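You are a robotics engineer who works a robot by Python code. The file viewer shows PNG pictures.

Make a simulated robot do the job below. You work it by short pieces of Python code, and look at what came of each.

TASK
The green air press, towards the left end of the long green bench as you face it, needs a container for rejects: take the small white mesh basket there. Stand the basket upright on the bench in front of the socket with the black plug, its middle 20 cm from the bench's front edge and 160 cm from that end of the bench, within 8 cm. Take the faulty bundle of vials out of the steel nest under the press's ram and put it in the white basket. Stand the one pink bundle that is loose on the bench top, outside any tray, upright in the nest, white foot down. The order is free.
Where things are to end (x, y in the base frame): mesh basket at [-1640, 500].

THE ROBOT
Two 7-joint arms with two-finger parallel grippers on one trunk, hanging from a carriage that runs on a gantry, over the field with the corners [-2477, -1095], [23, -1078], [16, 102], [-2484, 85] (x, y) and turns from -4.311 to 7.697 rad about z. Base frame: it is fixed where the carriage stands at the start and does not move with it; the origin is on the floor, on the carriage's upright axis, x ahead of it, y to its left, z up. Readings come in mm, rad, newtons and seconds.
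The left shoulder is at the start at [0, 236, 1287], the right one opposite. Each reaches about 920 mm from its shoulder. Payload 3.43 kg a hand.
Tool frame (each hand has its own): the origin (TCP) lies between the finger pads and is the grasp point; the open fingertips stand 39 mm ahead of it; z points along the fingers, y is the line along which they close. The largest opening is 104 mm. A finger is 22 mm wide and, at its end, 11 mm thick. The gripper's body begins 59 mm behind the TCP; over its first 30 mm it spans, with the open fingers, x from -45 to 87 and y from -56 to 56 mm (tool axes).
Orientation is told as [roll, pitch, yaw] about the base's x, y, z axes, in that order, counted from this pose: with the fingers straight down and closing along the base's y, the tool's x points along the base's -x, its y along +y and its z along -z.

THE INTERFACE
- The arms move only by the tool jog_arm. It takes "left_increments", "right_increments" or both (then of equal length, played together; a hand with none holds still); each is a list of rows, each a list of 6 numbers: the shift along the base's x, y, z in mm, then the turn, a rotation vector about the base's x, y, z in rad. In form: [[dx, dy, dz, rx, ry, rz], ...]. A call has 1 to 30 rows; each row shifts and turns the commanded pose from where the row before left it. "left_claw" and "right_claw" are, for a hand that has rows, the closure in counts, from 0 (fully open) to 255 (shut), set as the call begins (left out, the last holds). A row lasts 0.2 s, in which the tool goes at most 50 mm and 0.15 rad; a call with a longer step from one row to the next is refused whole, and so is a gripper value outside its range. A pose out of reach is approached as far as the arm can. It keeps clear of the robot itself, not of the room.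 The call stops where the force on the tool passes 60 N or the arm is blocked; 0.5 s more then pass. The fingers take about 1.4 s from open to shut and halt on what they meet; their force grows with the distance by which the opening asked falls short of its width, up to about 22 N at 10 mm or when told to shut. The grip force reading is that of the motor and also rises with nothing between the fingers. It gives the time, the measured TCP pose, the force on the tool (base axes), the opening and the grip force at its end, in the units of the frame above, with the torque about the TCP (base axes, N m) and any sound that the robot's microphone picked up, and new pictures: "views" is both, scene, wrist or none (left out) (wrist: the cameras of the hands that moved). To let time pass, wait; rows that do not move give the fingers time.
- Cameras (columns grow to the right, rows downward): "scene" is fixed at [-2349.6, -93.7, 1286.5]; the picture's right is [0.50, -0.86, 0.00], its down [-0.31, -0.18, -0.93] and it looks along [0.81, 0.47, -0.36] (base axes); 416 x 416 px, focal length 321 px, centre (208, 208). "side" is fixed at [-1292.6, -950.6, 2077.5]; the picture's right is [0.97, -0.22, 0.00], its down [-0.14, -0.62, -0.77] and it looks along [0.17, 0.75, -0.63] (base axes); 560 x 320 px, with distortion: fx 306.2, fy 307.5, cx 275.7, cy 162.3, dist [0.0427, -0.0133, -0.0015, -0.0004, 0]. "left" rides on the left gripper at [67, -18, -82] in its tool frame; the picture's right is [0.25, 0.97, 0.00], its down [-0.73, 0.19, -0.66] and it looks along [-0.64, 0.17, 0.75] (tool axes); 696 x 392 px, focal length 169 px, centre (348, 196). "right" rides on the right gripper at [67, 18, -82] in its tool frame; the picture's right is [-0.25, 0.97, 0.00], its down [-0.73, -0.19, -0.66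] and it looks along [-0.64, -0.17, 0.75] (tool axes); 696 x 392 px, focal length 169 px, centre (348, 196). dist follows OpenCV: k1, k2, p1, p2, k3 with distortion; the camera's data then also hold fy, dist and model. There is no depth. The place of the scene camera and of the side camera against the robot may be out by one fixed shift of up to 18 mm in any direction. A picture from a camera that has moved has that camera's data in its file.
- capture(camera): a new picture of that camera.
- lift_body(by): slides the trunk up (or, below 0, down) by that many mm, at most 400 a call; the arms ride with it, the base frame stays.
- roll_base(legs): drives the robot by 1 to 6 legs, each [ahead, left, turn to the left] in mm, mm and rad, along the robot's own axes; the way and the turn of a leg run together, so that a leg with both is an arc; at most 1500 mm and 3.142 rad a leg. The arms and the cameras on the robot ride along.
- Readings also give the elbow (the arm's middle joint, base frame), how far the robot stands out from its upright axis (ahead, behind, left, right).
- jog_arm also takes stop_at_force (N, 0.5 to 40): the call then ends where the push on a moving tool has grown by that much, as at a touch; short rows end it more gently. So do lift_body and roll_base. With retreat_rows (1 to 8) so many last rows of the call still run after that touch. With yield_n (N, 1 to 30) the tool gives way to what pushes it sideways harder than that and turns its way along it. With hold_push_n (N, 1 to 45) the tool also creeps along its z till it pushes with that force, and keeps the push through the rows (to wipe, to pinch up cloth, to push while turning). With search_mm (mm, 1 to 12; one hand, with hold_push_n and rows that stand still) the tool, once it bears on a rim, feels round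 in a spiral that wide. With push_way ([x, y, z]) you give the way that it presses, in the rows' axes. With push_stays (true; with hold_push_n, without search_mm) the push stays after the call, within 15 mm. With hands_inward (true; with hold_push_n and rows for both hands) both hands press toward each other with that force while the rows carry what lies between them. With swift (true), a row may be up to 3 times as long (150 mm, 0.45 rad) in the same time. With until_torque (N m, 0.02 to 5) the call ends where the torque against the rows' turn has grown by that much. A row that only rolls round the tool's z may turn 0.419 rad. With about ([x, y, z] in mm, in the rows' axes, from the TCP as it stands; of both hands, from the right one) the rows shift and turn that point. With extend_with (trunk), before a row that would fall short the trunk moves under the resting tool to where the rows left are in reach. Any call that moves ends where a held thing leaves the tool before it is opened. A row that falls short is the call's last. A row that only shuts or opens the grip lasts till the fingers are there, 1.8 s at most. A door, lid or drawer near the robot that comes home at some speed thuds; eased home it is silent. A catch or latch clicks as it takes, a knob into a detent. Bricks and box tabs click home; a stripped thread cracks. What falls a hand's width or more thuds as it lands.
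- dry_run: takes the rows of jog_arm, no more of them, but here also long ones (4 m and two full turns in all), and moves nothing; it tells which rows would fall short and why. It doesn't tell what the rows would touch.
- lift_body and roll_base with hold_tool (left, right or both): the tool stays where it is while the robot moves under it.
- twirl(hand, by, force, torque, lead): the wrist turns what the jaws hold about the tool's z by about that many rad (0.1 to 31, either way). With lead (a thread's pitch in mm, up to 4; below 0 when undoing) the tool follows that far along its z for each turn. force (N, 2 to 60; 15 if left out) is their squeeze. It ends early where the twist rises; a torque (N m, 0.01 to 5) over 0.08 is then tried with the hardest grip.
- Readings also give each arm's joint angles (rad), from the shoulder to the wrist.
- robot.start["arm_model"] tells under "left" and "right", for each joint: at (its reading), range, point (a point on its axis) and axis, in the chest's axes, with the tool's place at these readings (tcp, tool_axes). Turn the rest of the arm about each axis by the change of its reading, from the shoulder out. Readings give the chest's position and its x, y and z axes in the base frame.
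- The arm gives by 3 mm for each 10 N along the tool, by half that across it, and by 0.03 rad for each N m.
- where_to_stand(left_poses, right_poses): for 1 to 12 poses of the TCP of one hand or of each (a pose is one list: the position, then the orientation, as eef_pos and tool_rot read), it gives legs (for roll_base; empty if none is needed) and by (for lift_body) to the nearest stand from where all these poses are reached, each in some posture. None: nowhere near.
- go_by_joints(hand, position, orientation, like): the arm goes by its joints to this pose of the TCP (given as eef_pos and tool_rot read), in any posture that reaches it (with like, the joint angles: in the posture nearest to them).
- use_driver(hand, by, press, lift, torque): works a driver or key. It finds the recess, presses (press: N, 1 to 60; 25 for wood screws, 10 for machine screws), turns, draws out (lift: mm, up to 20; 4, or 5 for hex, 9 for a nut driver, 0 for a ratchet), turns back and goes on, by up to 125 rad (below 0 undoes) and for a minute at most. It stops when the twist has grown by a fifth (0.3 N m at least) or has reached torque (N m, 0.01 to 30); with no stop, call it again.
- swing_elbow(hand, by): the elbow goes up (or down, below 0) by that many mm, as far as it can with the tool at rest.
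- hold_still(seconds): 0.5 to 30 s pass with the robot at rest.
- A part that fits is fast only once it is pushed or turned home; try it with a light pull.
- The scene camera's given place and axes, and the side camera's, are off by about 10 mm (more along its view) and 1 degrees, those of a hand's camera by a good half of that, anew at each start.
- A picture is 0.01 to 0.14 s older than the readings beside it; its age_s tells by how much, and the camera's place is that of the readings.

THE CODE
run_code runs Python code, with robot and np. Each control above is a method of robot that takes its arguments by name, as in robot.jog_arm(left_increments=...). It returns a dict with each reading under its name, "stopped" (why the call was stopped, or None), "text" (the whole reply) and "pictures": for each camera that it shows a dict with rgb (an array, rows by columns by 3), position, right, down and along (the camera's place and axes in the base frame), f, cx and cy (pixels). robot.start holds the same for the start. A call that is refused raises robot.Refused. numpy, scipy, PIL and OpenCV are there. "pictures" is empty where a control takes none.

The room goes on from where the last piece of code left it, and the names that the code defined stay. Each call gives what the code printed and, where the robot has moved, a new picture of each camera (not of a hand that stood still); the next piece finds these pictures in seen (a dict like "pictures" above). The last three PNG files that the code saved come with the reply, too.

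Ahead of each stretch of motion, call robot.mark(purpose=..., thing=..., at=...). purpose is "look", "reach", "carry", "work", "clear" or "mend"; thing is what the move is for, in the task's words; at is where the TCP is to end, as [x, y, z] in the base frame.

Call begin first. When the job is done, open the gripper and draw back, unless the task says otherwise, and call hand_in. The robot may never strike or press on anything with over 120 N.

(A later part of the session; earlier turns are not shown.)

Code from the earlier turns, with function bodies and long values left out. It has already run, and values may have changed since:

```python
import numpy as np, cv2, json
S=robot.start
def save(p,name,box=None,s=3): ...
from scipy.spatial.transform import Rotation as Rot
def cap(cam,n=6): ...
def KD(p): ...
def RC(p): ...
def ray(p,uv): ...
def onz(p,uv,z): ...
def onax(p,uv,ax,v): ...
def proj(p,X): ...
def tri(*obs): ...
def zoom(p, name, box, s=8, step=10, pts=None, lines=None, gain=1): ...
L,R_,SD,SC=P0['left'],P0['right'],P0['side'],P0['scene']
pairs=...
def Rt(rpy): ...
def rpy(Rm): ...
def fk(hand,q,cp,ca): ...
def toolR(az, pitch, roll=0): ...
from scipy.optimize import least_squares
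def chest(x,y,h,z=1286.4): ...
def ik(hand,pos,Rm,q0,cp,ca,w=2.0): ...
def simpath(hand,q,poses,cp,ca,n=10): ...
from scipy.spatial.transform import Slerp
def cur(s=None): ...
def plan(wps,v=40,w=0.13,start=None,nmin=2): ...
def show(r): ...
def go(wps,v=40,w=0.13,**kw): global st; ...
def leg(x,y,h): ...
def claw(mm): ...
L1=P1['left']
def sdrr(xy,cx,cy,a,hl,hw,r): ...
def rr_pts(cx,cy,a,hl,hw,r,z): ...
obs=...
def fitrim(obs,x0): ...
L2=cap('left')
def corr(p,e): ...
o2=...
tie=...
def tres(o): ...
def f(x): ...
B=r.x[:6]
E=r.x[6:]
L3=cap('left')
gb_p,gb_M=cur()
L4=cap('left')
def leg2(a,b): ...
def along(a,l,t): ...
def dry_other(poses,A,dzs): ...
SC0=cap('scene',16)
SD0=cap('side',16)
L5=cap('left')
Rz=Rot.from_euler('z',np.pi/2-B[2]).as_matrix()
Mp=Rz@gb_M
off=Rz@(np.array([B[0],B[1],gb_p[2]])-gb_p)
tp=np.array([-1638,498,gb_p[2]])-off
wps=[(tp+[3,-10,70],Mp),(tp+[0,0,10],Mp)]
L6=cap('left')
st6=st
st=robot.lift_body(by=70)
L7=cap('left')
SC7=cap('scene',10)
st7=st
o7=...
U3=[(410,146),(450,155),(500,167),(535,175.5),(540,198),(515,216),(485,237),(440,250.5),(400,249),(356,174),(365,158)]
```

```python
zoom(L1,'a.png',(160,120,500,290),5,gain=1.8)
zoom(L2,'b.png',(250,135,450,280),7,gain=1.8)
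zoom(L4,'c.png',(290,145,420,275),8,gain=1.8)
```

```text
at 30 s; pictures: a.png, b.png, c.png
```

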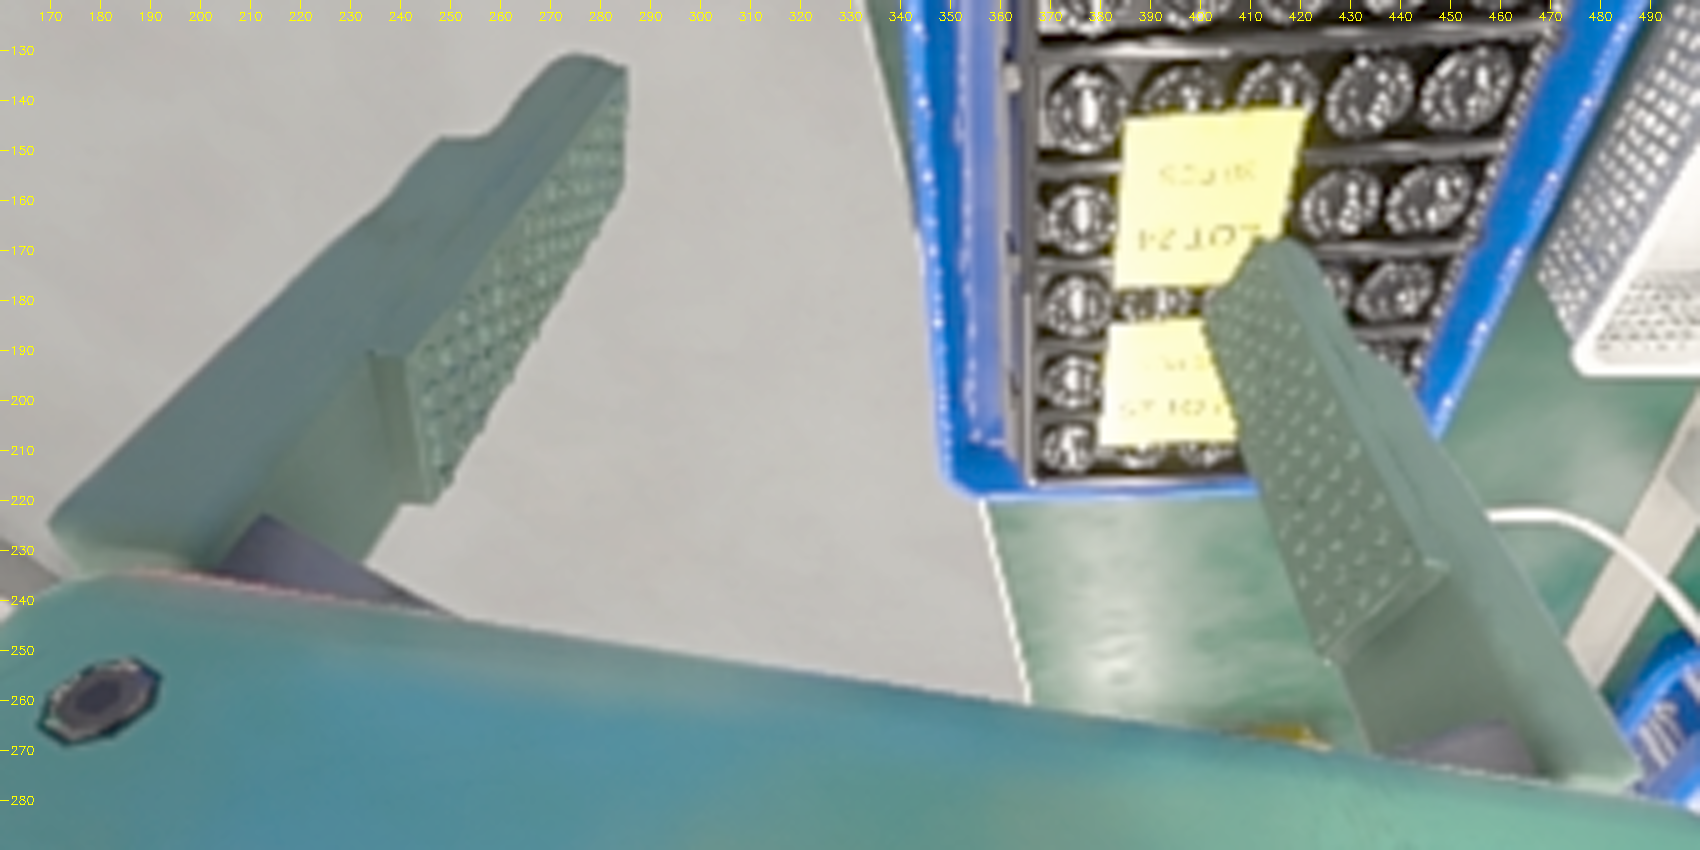

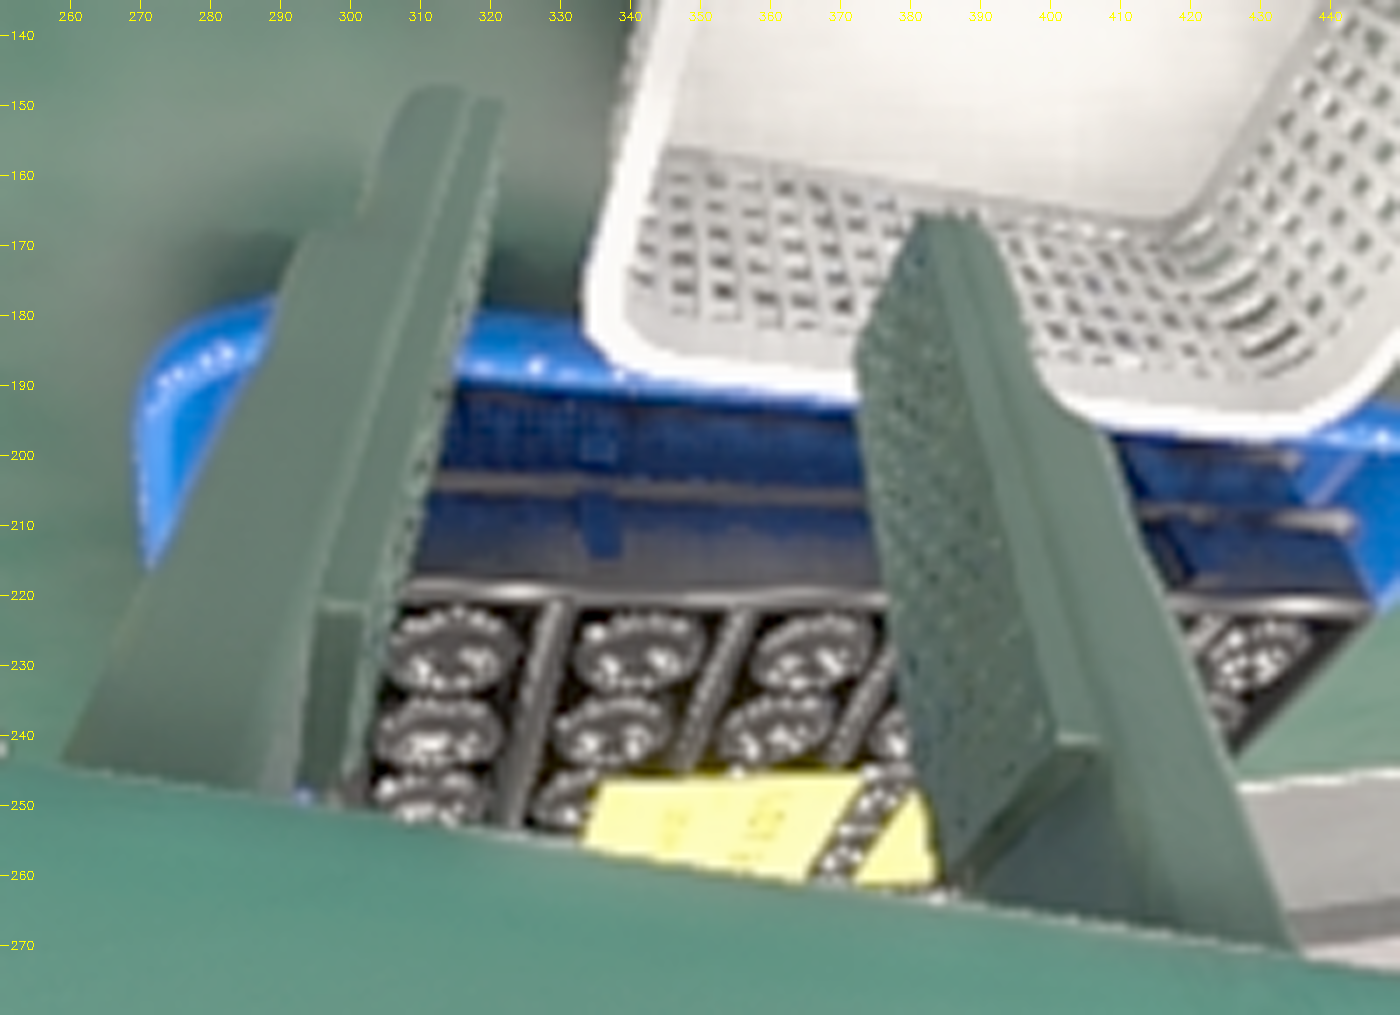

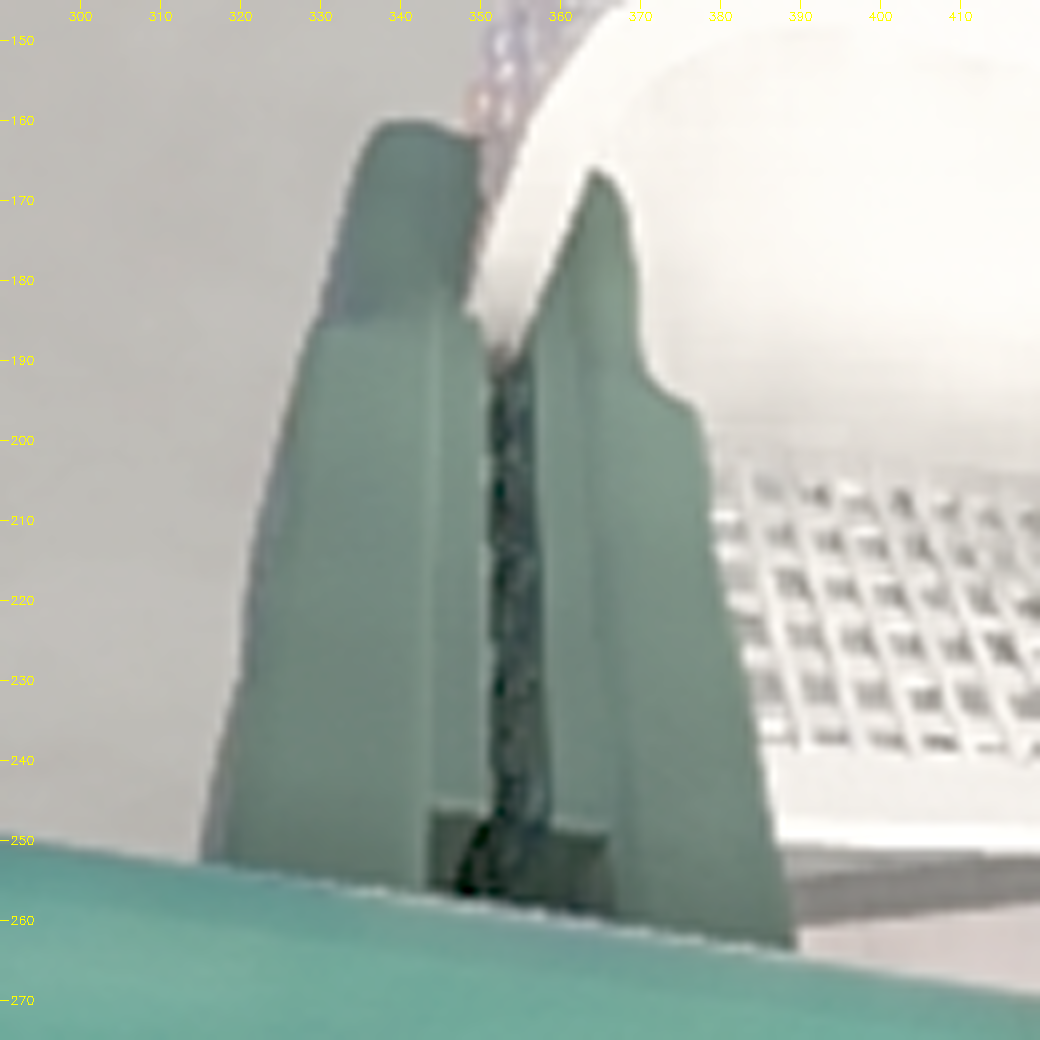

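```python
def toolcam():
    acc=[];pos=[]
    for c,(p,M) in ((L6,cur(st6)),(L7,cur(st7)),(L3,(gb_p,gb_M)),(L,cur(S))):
        acc.append(RC(c)@M);pos.append(M.T@(c['position']-p))
    C=np.mean(acc,0);return dict(position=np.array([67.4,-18,-82.]),right=C[0],down=C[1],along=C[2],f=168.6,cx=348.,cy=196.)
TC=toolcam()
fing=[(-52,1,1,0,(285.5,133.5)),(-52,-1,1,0,(285,157.5)),(-52,1,0,0,(241,191.5)),(-52,-1,0,0,(246.5,221)),
(52,1,1,0,(411.5,167)),(52,-1,1,0,(400.5,184.5)),(52,1,0,0,(444.5,232)),(52,-1,0,0,(424.5,252)),
(-22.5,1,1,1,(322,149.3)),(-22.5,1,0,1,(302,222)),(22.5,1,1,1,(381.5,165.7)),(22.5,-1,1,1,(372,184)),(22.5,1,0,1,(401,240.5)),(22.5,-1,0,1,(385,260))]
def fres(e,g):
    c=corr(TC,e);hw,zt,zr,dz,dy=g
    X=[[sx*hw,y+np.sign(y)*dy,(zt if t else zr)+dz*k] for y,sx,t,k,uv in fing]
    return np.r_[(proj(c,X)-[f_[4] for f_ in fing]).ravel()/0.7,(zt-38.5)/1,dy/0.7]
def rimres(e,x):
    z,hl,hw=x[:3];out=[]
    for (p,U),b in ((obs[0],x[3:6]),(obs[1],x[3:6]),(o2,x[3:6]),(o7,x[6:9]),((L6,U3),x[9:12]),((L3,U3),x[12:15])):
        c=corr(p,e);d=np.linalg.norm(c['position']-[b[0],b[1],z])
        out.append(sdrr(np.array([onz(c,uv,z)[:2] for uv in U]),*b,hl,hw,14)/(0.7+d/200))
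    return np.r_[np.concatenate(out),(x[6:8]-x[9:11])/2,(x[3:5]-x[12:14])/4]
def f2(x):
    e=x[:6]
    t=np.concatenate([tres([(corr(p,e),uv) for p,uv in o])[1] for o in tie[:3]])
    return np.r_[fres(e,x[6:11]),rimres(e,x[11:]),t/1.2,e[:3]/0.01,e[3:]/5]
x0=np.r_[np.zeros(6),10.5,38.5,-30,0,0,810,74,47,686,650,-.15,-1629,495,1.57,-1629,495,1.54,686,645,-.18]
r=least_squares(f2,x0,x_scale='jac');print(r.x,r.fun.std());E=r.x[:6];XB=r.x[11:];GF=r.x[6:11]
print(fres(E,GF).round(1));print(corr(TC,E)['position'])
for o in tie[:3]: print(tres([(corr(p,E),uv) for p,uv in o]))
print(tres([(corr(L6,E),(316.3,63.7)),(corr(L7,E),(315.7,55))]),tres([(corr(L6,E),(161.5,17)),(corr(L7,E),(217.5,23))]))
for z in (740,750,760):
    print(z,'edge',[onz(corr(c,E),uv,z).round() for c,uv in ((L6,(133,0)),(L6,(223,238)),(L7,(199,0)),(L7,(241.5,212)),(L5,(336,0)))],'rail',[onz(corr(c,E),uv,z).round() for c,uv in ((L6,(696,52)),(L6,(548,172)),(L7,(560,88)),(L7,(434,222)))])
```

```text
[    0.008    -0.009     0.018    -1.07      0.896    -4.758    10.079    38.668   -29.318   -10.545     0.63    813.018    78.089    49.403
   684.828   651.862    -0.139 -1628.991   496.861     1.588 -1629.808   496.829     1.549   687.662   637.14     -0.167] 0.9995751212629349
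[-1.  -0.4 -1.4 -1.1 -0.2  0.8 -0.6 -0.7 -0.1 -0.4 -0.2  0.3  1.1  0.4  0.4 -1.6  0.4  0.7  1.6  0.8 -0.5 -1.1 -0.4  1.   0.4 -0.7 -1.4  0.3  0.2
  0.9]
[ 69.501 -19.649 -86.177]
(array([555.713, 549.096, 805.991]), array([-0.115, -0.145,  0.313,  0.105]))
(array([768.487, 689.329, 746.498]), array([-0.014, -0.023,  0.04 ,  0.022]))
(array([448.954, 480.259, 751.304]), array([-0.509,  1.263, -0.901, -0.466, -1.319, -0.81 ]))
(array([-1688.625,   394.851,   688.253]), array([-0.381,  0.014,  0.288, -0.006])) (array([-1691.793,   311.994,   739.946]), array([ 1.163,  2.564, -0.483, -1.627]))
740 edge [array([-1696.,   302.,   740.]), array([-1484.,   302.,   740.]), array([-1701.,   302.,   740.]), array([-1452.,   303.,   740.]), array([-1636.,   303.,   740.])] rail [array([-1786.,   712.,   740.]), array([-1656.,   717.,   740.]), array([-1744.,   709.,   740.]), array([-1457.,   714.,   740.])]
750 edge [array([-1697.,   308.,   750.]), array([-1499.,   308.,   750.]), array([-1701.,   306.,   750.]), array([-1464.,   307.,   750.]), array([-1636.,   302.,   750.])] rail [array([-1780.,   690.,   750.]), array([-1660.,   694.,   750.]), array([-1742.,   694.,   750.]), array([-1468.,   699.,   750.])]
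760 edge [array([-1698.,   314.,   760.]), array([-1515.,   314.,   760.]), array([-1701.,   310.,   760.]), array([-1476.,   310.,   760.]), array([-1637.,   300.,   760.])] rail [array([-1775.,   667.,   760.]), array([-1663.,   671.,   760.]), array([-1741.,   679.,   760.]), array([-1480.,   684.,   760.])]
at 30 s; pictures: none, as the robot has not moved
```

```python
ZB=749
c7=corr(L7,E)
dot=onz(c7,(487,175.3),ZB+1);pl=onz(c7,(217.5,23),ZB+2);print(dot,pl)
p7,M7=cur(st7)
tips=[p7+M7@[0,39,32],p7+M7@[0,-39,32]]
rimS=[(150,248.3),(160,251),(170,254),(185,251.5),(190,247),(186,240),(178,238),(166,234.7),(150,236.8),(144,240.7)]
def f3(x):
    a=corr(SC0,x[:6]);b=corr(SD0,x[6:12])
    out=[sdrr(np.array([onz(a,uv,XB[0])[:2] for uv in rimS]),*XB[6:9],XB[1],XB[2],14)/3]
    out.append((proj(a,[dot,pl,*tips])-[(124,242.3),(206.3,286),(173.5,237.5),(195.5,247.3)]).ravel()/1.0)
    out.append([(onz(a,uv,ZB)[1]-305)/4 for uv in [(142,360),(230,265)]])
    out.append([(onz(b,uv,ZB)[1]-305)/4 for uv in [(30,243),(190,216)]])
    out.append((proj(b,[dot,(449,480,751),(768,592,813)])-[(172.6,173.2),(466,153.5),(495.5,132.7)]).ravel()/1.0)
    out.append((proj(a,[(367.6,470.5,1275)])[0,:1]-323)/1.5)
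    for k,(u,v) in pairs.items():
        if k not in('postbase','faultytop'): out.append(tres([(a,u),(b,v)])[1]/0.7)
    return np.r_[np.concatenate(out),x[:3]/.015,x[3:6]/14,x[6:9]/.015,x[9:12]/14]
r=least_squares(f3,np.zeros(12),x_scale='jac');print(r.x,r.fun.std());ES=r.x[:6];ED=r.x[6:]
a=corr(SC0,ES);b=corr(SD0,ED)
for k,(u,v) in pairs.items(): print(k,tri((a,u),(b,v)))
print('ram',tri((a,(75,251)),(b,(101,179.5))),[onax(a,uv,1,495).round() for uv in [(46,265),(75,251),(77.5,263),(52,277)]])
print('head',[onax(a,uv,1,468).round() for uv in [(88,234),(43,258),(84,204)]])
print('nest',[onz(a,uv,812).round() for uv in [(82.5,294),(58,309),(69,287.5)]])
print('pink top corners',[onz(a,uv,812).round() for uv in [(135.3,291),(145,295),(153.3,289),(144,284.5)]])
print('hose',[tri((a,u),(b,v))[0] for u,v in [((22,228),(63,170)),((40,268),(65,184)),((62,308),(70.5,200)),((80,330),(73.5,210)),((98,360),(77,222)),((113,378),(80,230))]])
```

```text
[-1606.795   716.394   750.   ] [-1691.662   315.987   751.   ]
[  0.005  -0.001  -0.009 -15.67   -6.74   -4.481  -0.015  -0.005   0.003   0.627  -6.499  -8.333] 0.49332618041553633
stop (array([-1771.4,   504.4,   989.8]), [0.5, 0.5])
blue (array([-1780.3,   513.2,  1060.6]), [0.1, 0.1])
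knob2 (array([-1826.8,   508.6,   986.5]), [1.2, 1.2])
knob1 (array([-1884.5,   507.8,   986.8]), [1.0, 1.0])
boltFR (array([-1923.3,   481.9,   788.1]), [2.0, 2.0])
boltFL (array([-2038.1,   485.3,   789.1]), [2.1, 2.1])
baseFRtop (array([-1909.3,   464.6,   785.7]), [0.1, 0.1])
rail dot (array([-1604.4,   715.5,   751.2]), [0.0, 0.0])
pinktop (array([-1851.3,   400.9,   808.4]), [2.3, 2.3])
blackbtn (array([-1721.4,   351.1,   794.9]), [0.7, 0.7])
faultytop (array([-1979.3,   544.6,   869.4]), [1.3, 1.3])
yelBL (array([-2033.9,   492.5,   978.2]), [0.1, 0.1])
yelTR (array([-1932.4,   494.4,  1005.6]), [0.1, 0.1])
boxTR (array([-1747.9,   521.3,  1094.7]), [1.4, 1.4])
postbase (array([-1156.6,   710.2,   746.5]), [3.4, 3.4])
plug (array([-1633.9,   682.5,  1152.2]), [1.0, 1.0])
ram (array([-1943.7,   519.6,   931.9]), [0.2, 0.2]) [array([-2032.,   495.,   948.]), array([-1961.,   495.,   947.]), array([-1960.,   495.,   915.]), array([-2025.,   495.,   915.])]
head [array([-1941.,   468.,   986.]), array([-2050.,   468.,   982.]), array([-1939.,   468.,  1056.])]
nest [array([-1944.,   520.,   812.]), array([-2010.,   523.,   812.]), array([-1942.,   572.,   812.])]
pink top corners [array([-1871.,   415.,   812.]), array([-1871.,   383.,   812.]), array([-1842.,   381.,   812.]), array([-1839.,   414.,   812.])]
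hose [array([-2071.6,   477.5,  1054.7]), array([-2077.4,   440.5,   988.3]), array([-2073.1,   404. ,   909.5]), array([-2066.8,   371.4,   867.1]), array([-2063.7,   338.3,   808.4]), array([-2056.8,   312.4,   771.1])]
at 30 s; pictures: none, as the robot has not moved
```

```python
Mn=toolR(90,8)
p,M=cur();sl=Slerp([0,1],Rot.from_matrix([M,Mn]))
wps=[((-1740,405,895),sl(0.5).as_matrix()),((-1890,410,885),sl(0.93).as_matrix()),((-1974,445,858),Mn)]
rows=plan(wps);print(len(rows),robot.dry_run(left_increments=rows)['text'])
robot.mark(purpose='reach',thing='faulty bundle of vials',at=[-1974,445,858])
go(wps)
L8=cap('left',12);SC8=cap('scene',10);st8=st
zoom(L8,'a.png',(250,20,450,190),6,gain=1.3)
zoom(SC8,'b.png',(20,220,220,400),6,gain=1.3)
```

```text
18 every row is in reach
stopped None
clock 34.1
left_eef_pos [-1974.5, 443.8, 857.3]
left_tool_rot [-0.011, 1.433, -1.587]
left_wrist_force [0.3, 0.6, 0.4]
left_moment [0.01, 0.02, -0.03]
left_opening 67.8
left_grip_force 0.0
left_joint angles [1.173, -0.592, 0.236, 1.552, 0.602, 0.347, 2.412]
left_elbow [-2039.1, -98.4, 1057.2]
robot x, y, heading [-1974.1, -220.0, 0.2]
chest position [-1970.0, -221.0, 1358.0]
* left joints allow a turn about the tool's z of [5.585, -0.524]
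at 34 s; pictures: scene, left, side, a.png, b.png
```

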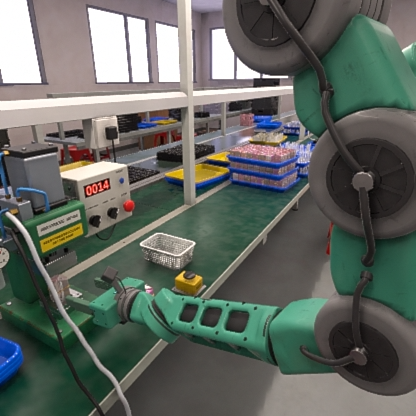

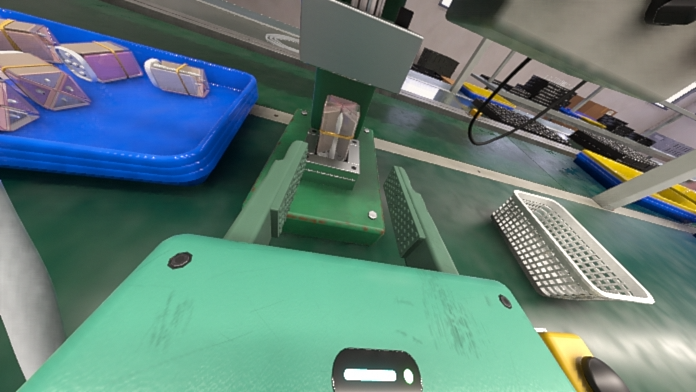

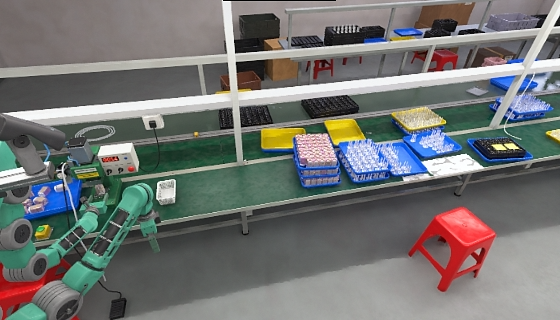

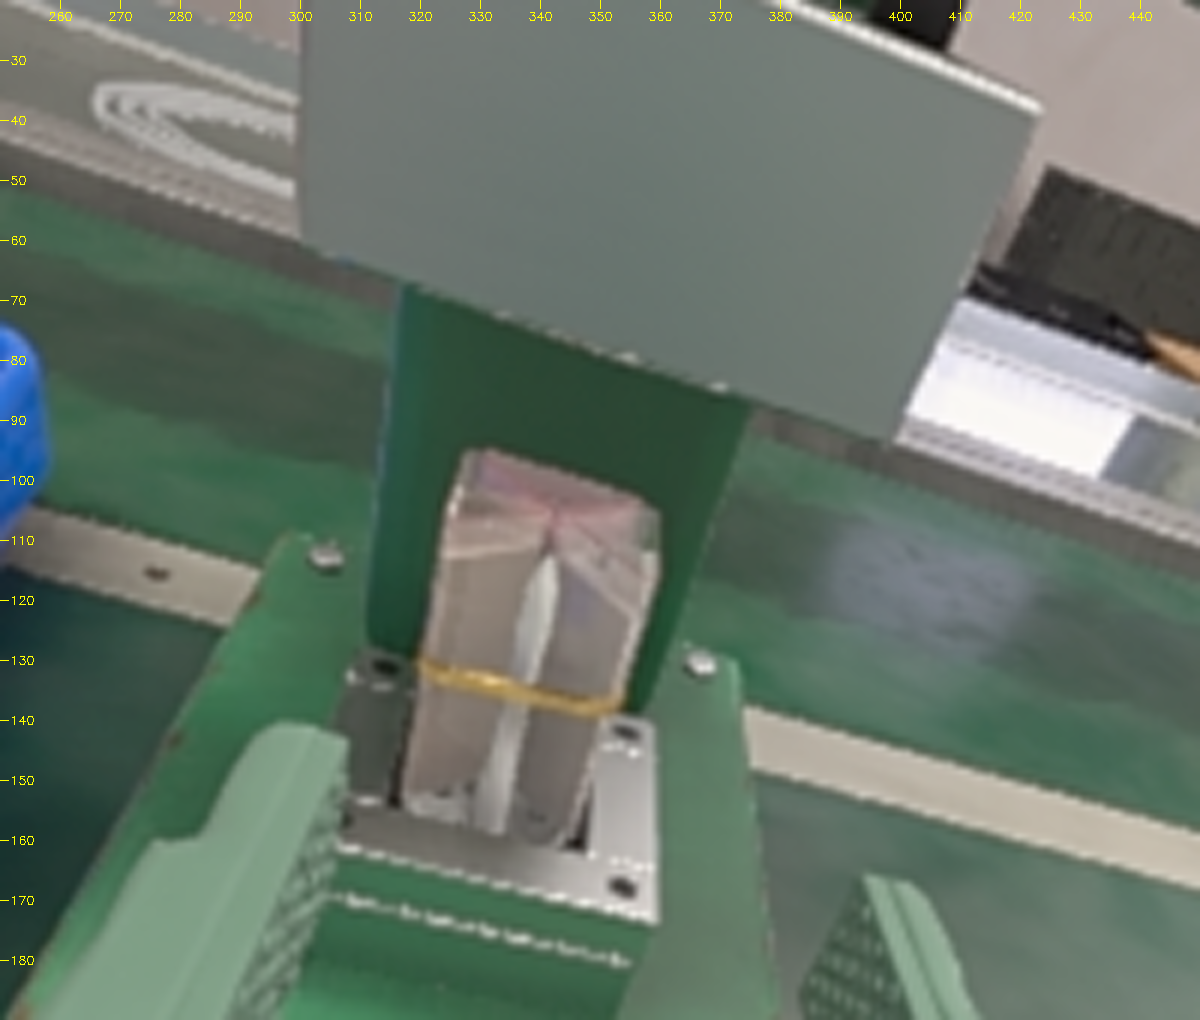

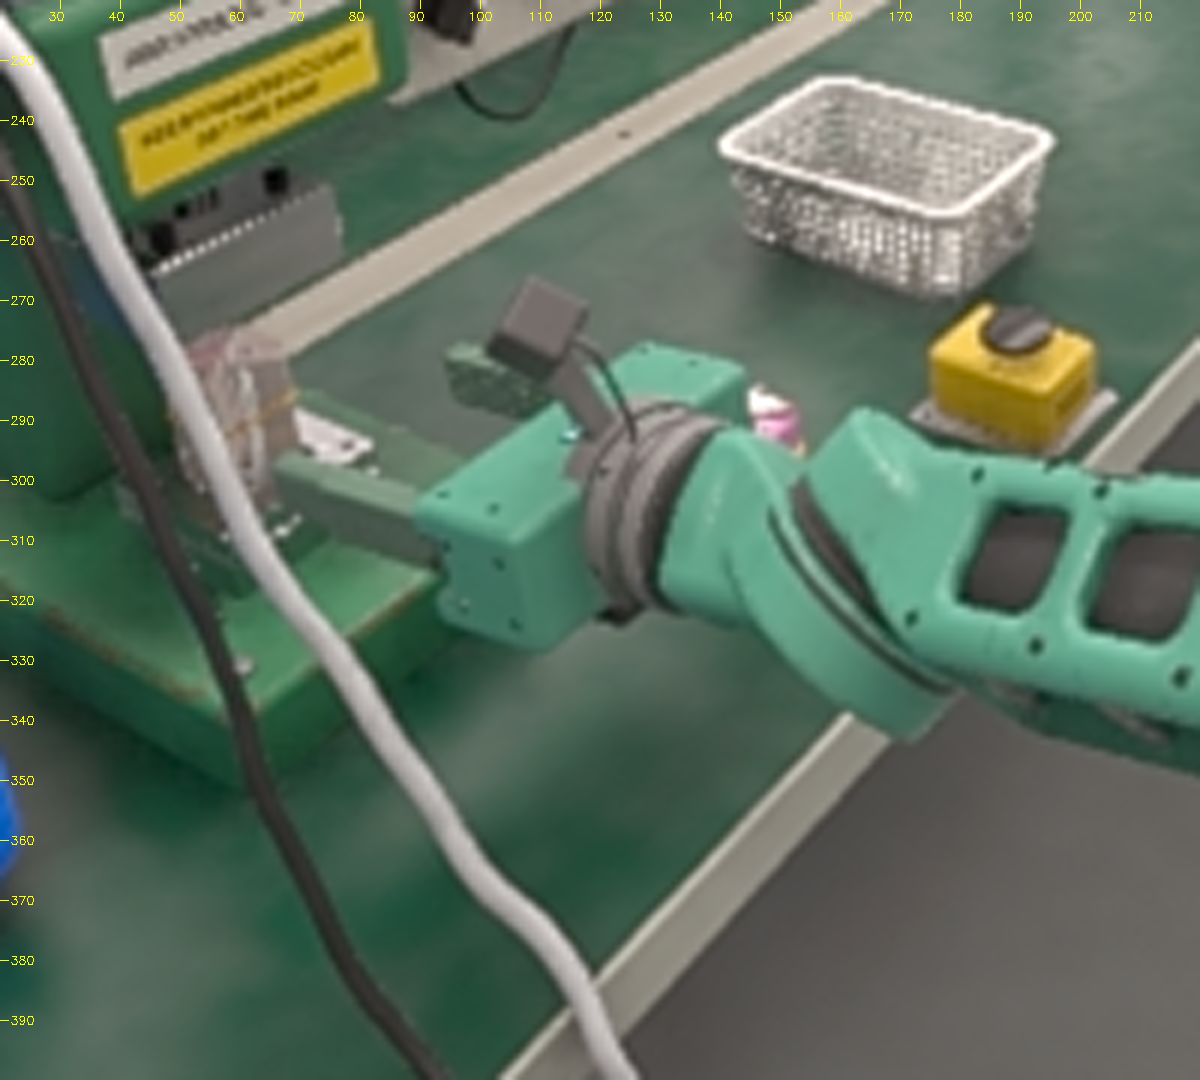

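```python
c8=corr(L8,E);a=corr(SC0,ES)
pr={'boltFR':((372.5,214.5),(100.7,301.5)),'nestFR':((359.5,173.5),(82.5,294)),'holeFR':((353.6,167.8),(78,294.3)),'pocketFR':((346.5,161),(71,295.3)),'ramTR':((423.5,38),(75,251)),'ramBR':((398.5,94.5),(77.5,263)),'bandR':((354,137),(69.3,285.3)),'top':((342,105.5),(58.5,277.5)),'boltBL':((304.3,112.7),(9,303.3))}
for k,(u,v) in pr.items(): print(k,tri((c8,u),(a,v)))
zn=tri((c8,pr['holeFR'][0]),(a,pr['holeFR'][1]))[0][2]
print('holes',[onz(c8,uv,zn).round(1) for uv in [(353.6,167.8),(354.5,142),(314,131),(307.5,156.5)]])
print('pocket front',[onz(c8,uv,zn).round(1) for uv in [(314.5,155),(347.5,162)]],'nest front',[onz(c8,uv,zn).round(1) for uv in [(307,161.3),(357,172.5)]])
print('bundle top',[onz(c8,uv,868).round(1) for uv in [(323.5,112.7),(357,123),(360,105),(328,95)]])
p,M=cur();print(proj(a,[p+M@[10,39,32],p+M@[10,-39,32]]))
print('basket',[onz(c8,uv,813).round() for uv in [(515,191),(555,200),(654,300),(600,293)]])
zoom(L8,'a.png',(290,85,390,195),11,gain=1.3)
```

```text
boltFR (array([-1934.6,   469.4,   802.4]), [0.5, 0.5])
nestFR (array([-1956.9,   500.9,   826.7]), [0.4, 0.4])
holeFR (array([-1963.2,   508.7,   826.6]), [0.9, 0.9])
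pocketFR (array([-1970. ,   526. ,   820.9]), [1.7, 1.7])
ramTR (array([-1949. ,   513.9,   934.6]), [1.5, 1.5])
ramBR (array([-1948.7,   513. ,   902.2]), [1.9, 1.9])
bandR (array([-1970.5,   525.2,   851. ]), [0.4, 0.4])
top (array([-1987.8,   534.6,   876. ]), [3.4, 3.4])
boltBL (array([-2044.4,   666.7,   793.7]), [1.9, 1.9])
holes [array([-1963.4,   507.2,   826.6]), array([-1963.1,   557.2,   826.6]), array([-2013.7,   557.3,   826.6]), array([-2011.8,   507.5,   826.6])]
pocket front [array([-2005.6,   512.6,   826.6]), array([-1970.4,   514.4,   826.6])] nest front [array([-2010.8,   500.1,   826.6]), array([-1959.7,   501.1,   826.6])]
bundle top [array([-2003.9,   520. ,   868. ]), array([-1973.,   519.,   868.]), array([-1969.7,   562.1,   868. ]), array([-2004.8,   562.1,   868. ])]
[[ 94.771 279.609]
 [ 66.426 297.426]]
basket [array([-1686.,   564.,   813.]), array([-1595.,   568.,   813.]), array([-1595.,   418.,   813.]), array([-1686.,   418.,   813.])]
at 34 s; pictures: a.png
```

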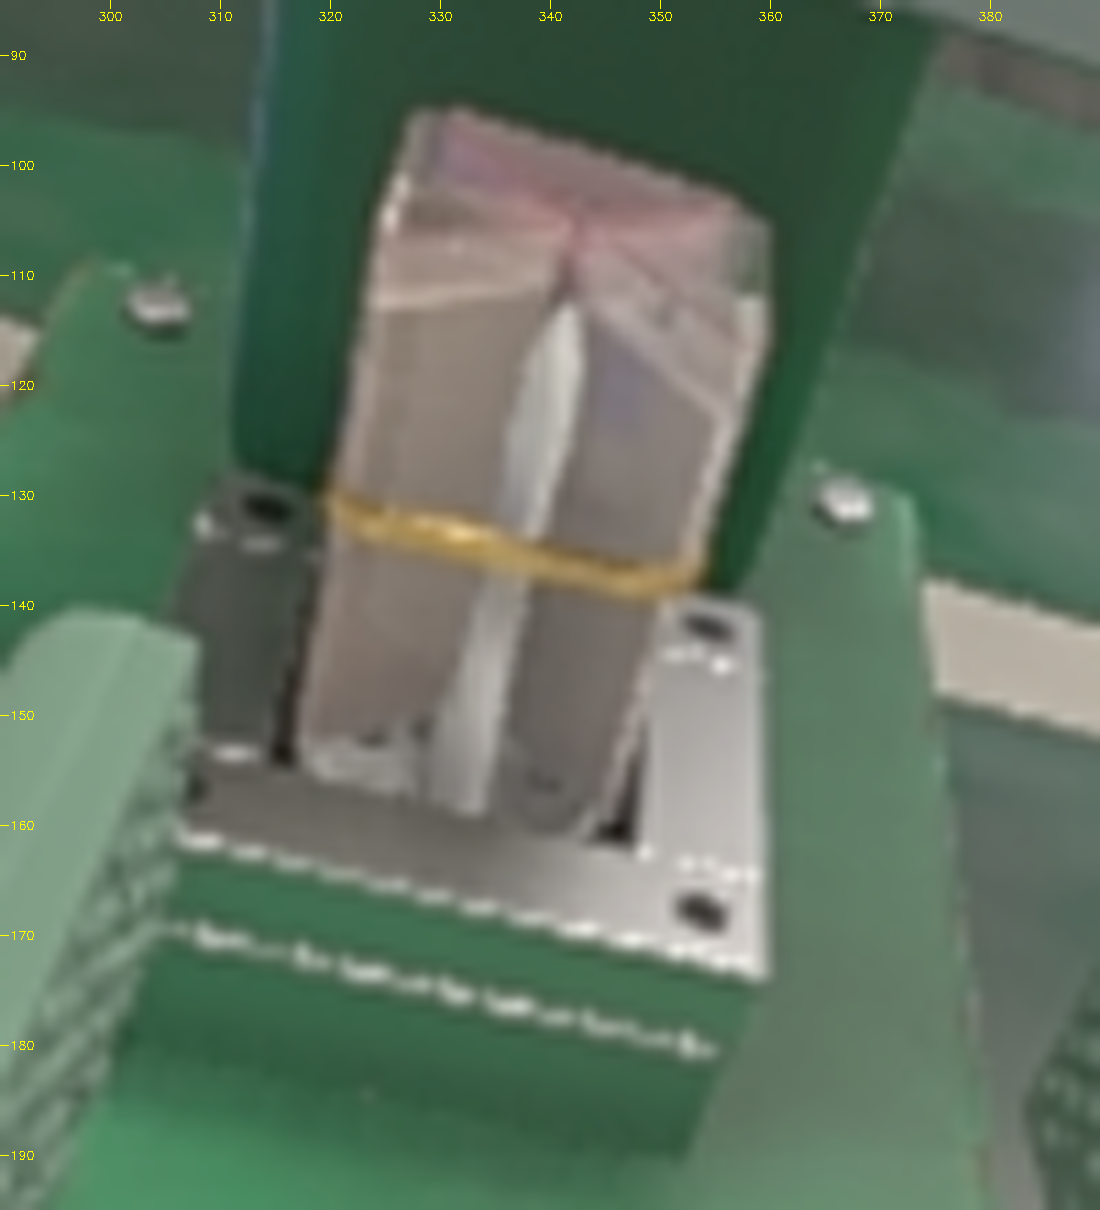

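```python
zoom(L8,'a.png',(480,180,670,310),7)
zoom(SC8,'b.png',(55,255,135,325),14,gain=1.3)
zoom(L8,'c.png',(0,15,230,140),6,gain=1.2)
```

```text
at 34 s; pictures: a.png, b.png, c.png
```

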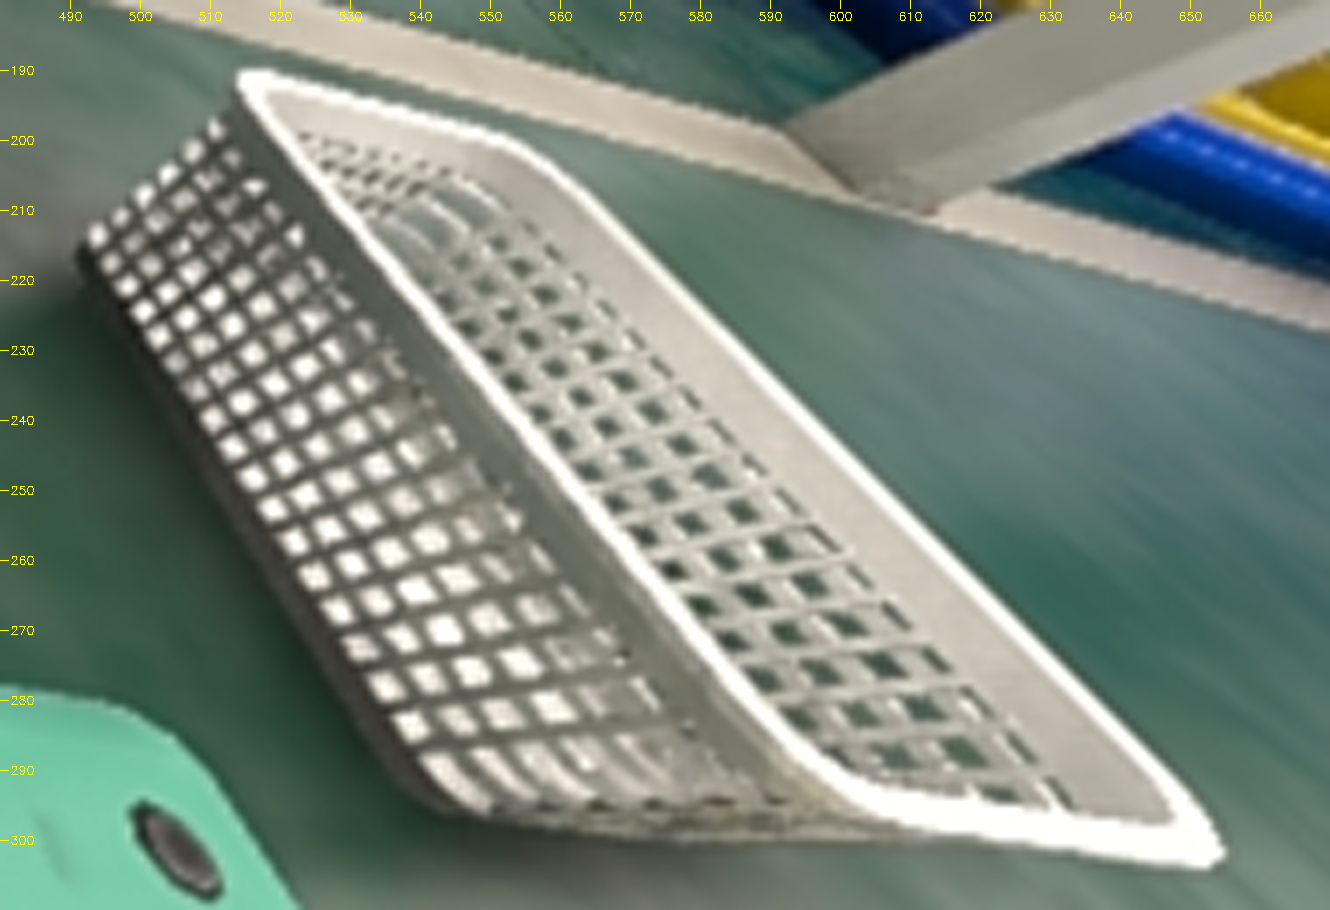

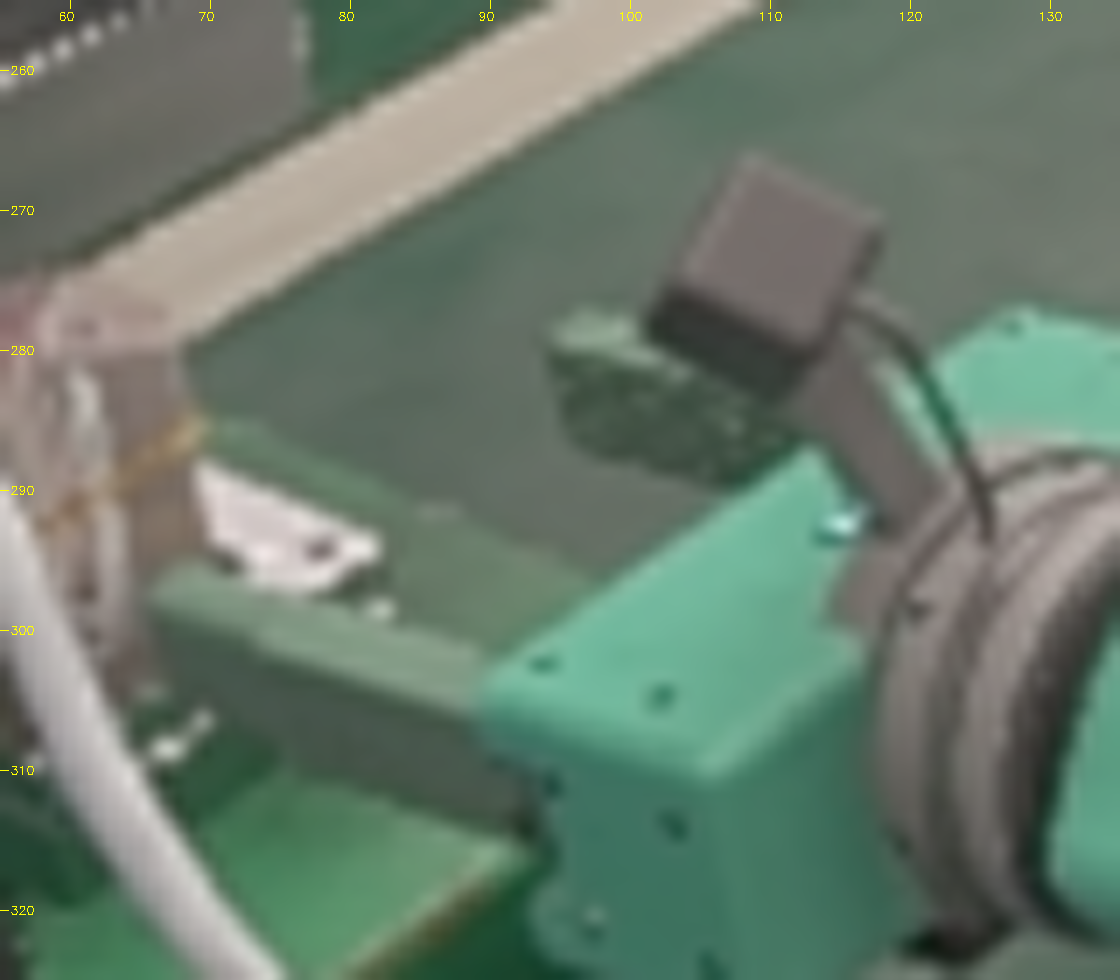

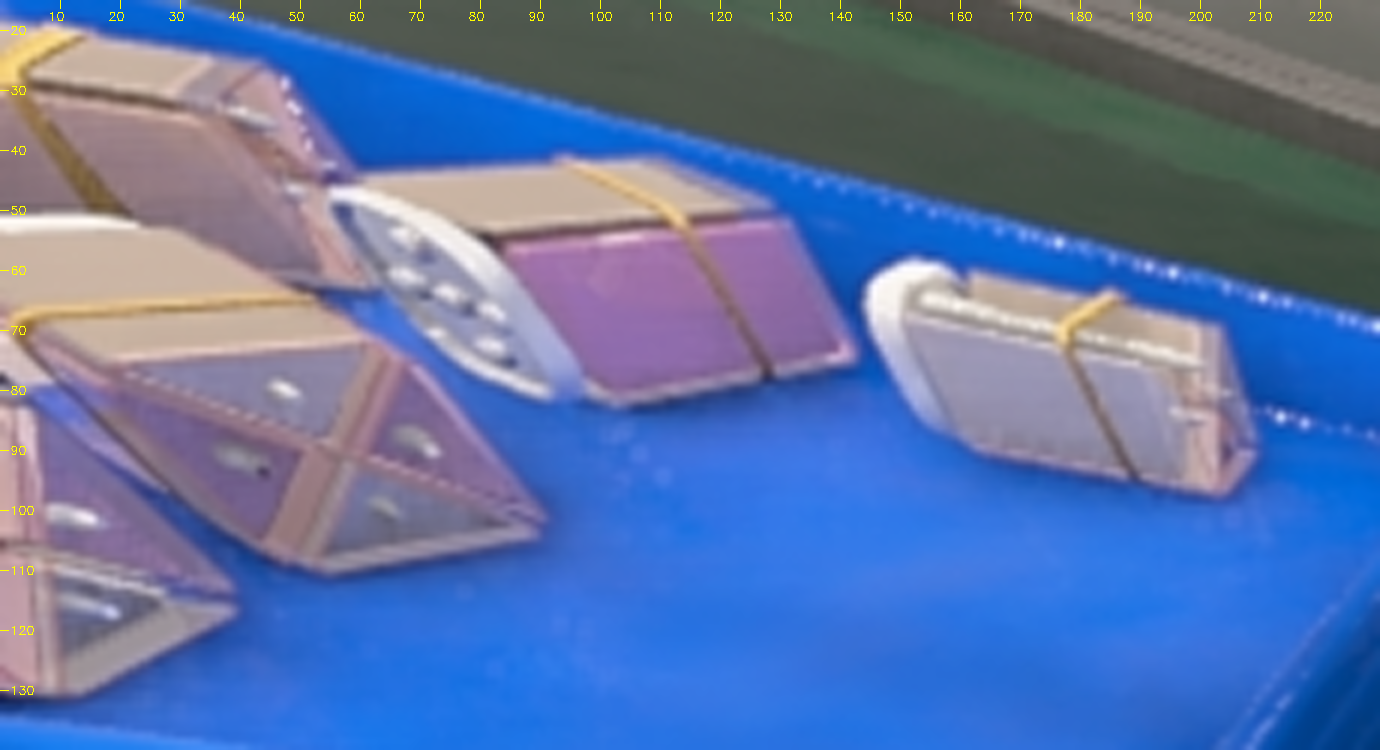

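```python
V={'L':(L,0),'L1':(L1,0),'L2':(L2,0),'L6':(L6,0),'L7':(L7,0),'L8':(L8,0),'SC':(SC0,1),'SD':(SD0,2)}
T={k:{'SC':u,'SD':v} for k,(u,v) in pairs.items() if k not in('postbase','faultytop')}
for k,(u,v) in pr.items():
    if k not in('pocketFR','top'): T.setdefault(k,{}).update(L8=u,SC=v)
T['rail dot']['L7']=(487,175.3)
T['plate']={'L7':(217.5,23),'SC':(206.3,286)}
T['paper']={'L':(343,144),'L1':(431,0),'L2':(239.5,224),'SD':(466,153.5)}
T['boltBR']={'L8':(366.7,130.5),'SD':(117.3,179.6)}
T['postFL']={'L8':(603,208),'SC':(191,205.3)}
U8=[(530,194.7),(545,198.5),(570,215),(600,244),(630,274),(625,298.7),(640,300.7),(585,278),(560,247.5),(535,216)]
p8,M8=cur(st8)
known=[('SC',p7+M7@[0,39,32],(173.5,237.5),1.5),('SC',p7+M7@[0,-39,32],(195.5,247.3),1.5),('SC',p8+M8@[10,34.5,31],(94.3,279.3),.8),('SC',p8+M8@[-10,34.5,31],(95.7,286.7),.8),('SC',p8+M8@[10,-34.5,31],(69.3,295.3),.8)]
def cams(x): return {k:corr(p,x[6*g:6*g+6]) for k,(p,g) in V.items()}
def f4(x):
    C=cams(x);xb=x[23:]
    out=[fres(x[:6],x[18:23]),rimres(x[:6],xb)]
    out.append(sdrr(np.array([onz(C['SC'],uv,xb[0])[:2] for uv in rimS]),*xb[6:9],xb[1],xb[2],14)/3)
    out.append(sdrr(np.array([onz(C['L8'],uv,xb[0])[:2] for uv in U8]),*xb[6:9],xb[1],xb[2],14)/3)
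    for k,o in T.items(): out.append(tres([(C[n],uv) for n,uv in o.items()])[1]/0.7)
    for n,X,uv,s in known: out.append((proj(C[n],X)[0]-uv)/s)
    return np.r_[np.concatenate(out),x[:3]/.01,x[3:6]/5,x[6:9]/.015,x[9:12]/14,x[12:15]/.015,x[15:18]/14]
X4=np.r_[E,ES,ED,GF,XB]
def solve():
    global X4,C,E
    r=least_squares(f4,X4,x_scale='jac',loss='soft_l1',f_scale=1.5,max_nfev=25);X4=r.x;print(r.x,r.fun.std());C=cams(X4);E=X4[:6]
    for k,o in T.items():
        X,e=tres([(C[n],uv) for n,uv in o.items()]);print(k,X.round(1),np.abs(e).max().round(1))
solve()
```

```text
[    0.007    -0.009     0.023    -1.019    -0.042    -4.136     0.008    -0.003    -0.005   -17.807    -9.101   -10.96     -0.009    -0.006
     0.005    -4.875   -16.435    -7.303    10.105    40.204   -28.002   -10.417     0.788   810.089    78.672    50.268   685.462   651.773
    -0.137 -1628.819   498.043     1.584 -1628.921   499.138     1.553   690.334   635.689    -0.164] 0.8252561156007331
stop [-1774.5   504.9   989.5] 0.1
blue [-1783.3   513.9  1060.5] 0.0
knob2 [-1829.9   509.3   986.1] 0.4
knob1 [-1887.6   508.7   986.2] 0.3
boltFR [-1927.    482.9   786.4] 0.6
boltFL [-2041.8   486.2   787.2] 0.9
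baseFRtop [-1912.7   464.7   784.5] 0.2
rail dot [-1607.9   715.    749.1] 0.4
pinktop [-1854.5   400.6   808. ] 0.5
blackbtn [-1724.5   350.2   795.1] 0.0
yelBL [-2037.3   494.2   977.1] 0.0
yelTR [-1935.6   495.5  1005.1] 0.1
boxTR [-1750.9   522.   1094.7] 0.4
plug [-1637.2   683.3  1151.6] 0.2
nestFR [-1954.7   510.1   819.1] 0.5
holeFR [-1961.8   517.1   819.8] 0.1
ramTR [-1950.9   514.9   934.1] 0.2
ramBR [-1950.2   514.9   901.3] 0.5
bandR [-1970.6   531.1   847.2] 0.8
boltBL [-2046.5   672.2   789.9] 0.3
plate [-1691.6   315.    748.8] 0.1
paper [448.3 479.5 750.6] 1.7
boltBR [-1929.3   677.2   788.3] 0.3
postFL [-1174.5   700.6   752. ] 0.3
at 34 s; pictures: none, as the robot has not moved
```

```python
print('holes',[onz(C['L8'],uv,819.5).round(1) for uv in [(353.6,167.8),(354.5,142),(314,131),(307,156.5)]],'column',onz(C['SC'],(30,303),785))
print('band',[onax(C['L8'],uv,1,527).round(1) for uv in [(320,130.5),(353.5,138)]])
Mn=toolR(90.5,8)
robot.mark(purpose='reach',thing='faulty bundle of vials',at=[-1988,531,851])
go([((-1986,480,854),Mn),((-1988,531,851),Mn)],v=22)
L9=cap('left',12);SC9=cap('scene',10);st9=st
zoom(L9,'a.png',(250,100,450,280),6,gain=1.3)
zoom(SC9,'b.png',(10,220,150,360),8,gain=1.3)
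```

```text
holes [array([-1961.7,   517.7,   819.5]), array([-1961.5,   570.9,   819.5]), array([-2015.5,   570.6,   819.5]), array([-2013.7,   517.4,   819.5])] column [-2016.238   635.665   785.   ]
band [array([-2005.3,   527. ,   847.3]), array([-1971.1,   527. ,   849.2])]
stopped None
clock 35.9
left_eef_pos [-1987.1, 530.5, 849.2]
left_tool_rot [-0.007, 1.433, -1.573]
left_wrist_force [0.1, 0.7, 0.2]
left_moment [0.02, 0.02, -0.03]
left_opening 67.8
left_grip_force 0.0
left_joint angles [1.264, -0.318, 0.188, 1.365, 0.447, 0.26, 2.59]
left_elbow [-2023.5, -25.1, 1039.4]
robot x, y, heading [-1974.1, -220.0, 0.2]
chest position [-1970.0, -221.0, 1358.0]
* left joints allow a turn about the tool's z of [5.76, -0.524]
at 36 s; pictures: scene, left, side, a.png, b.png
```

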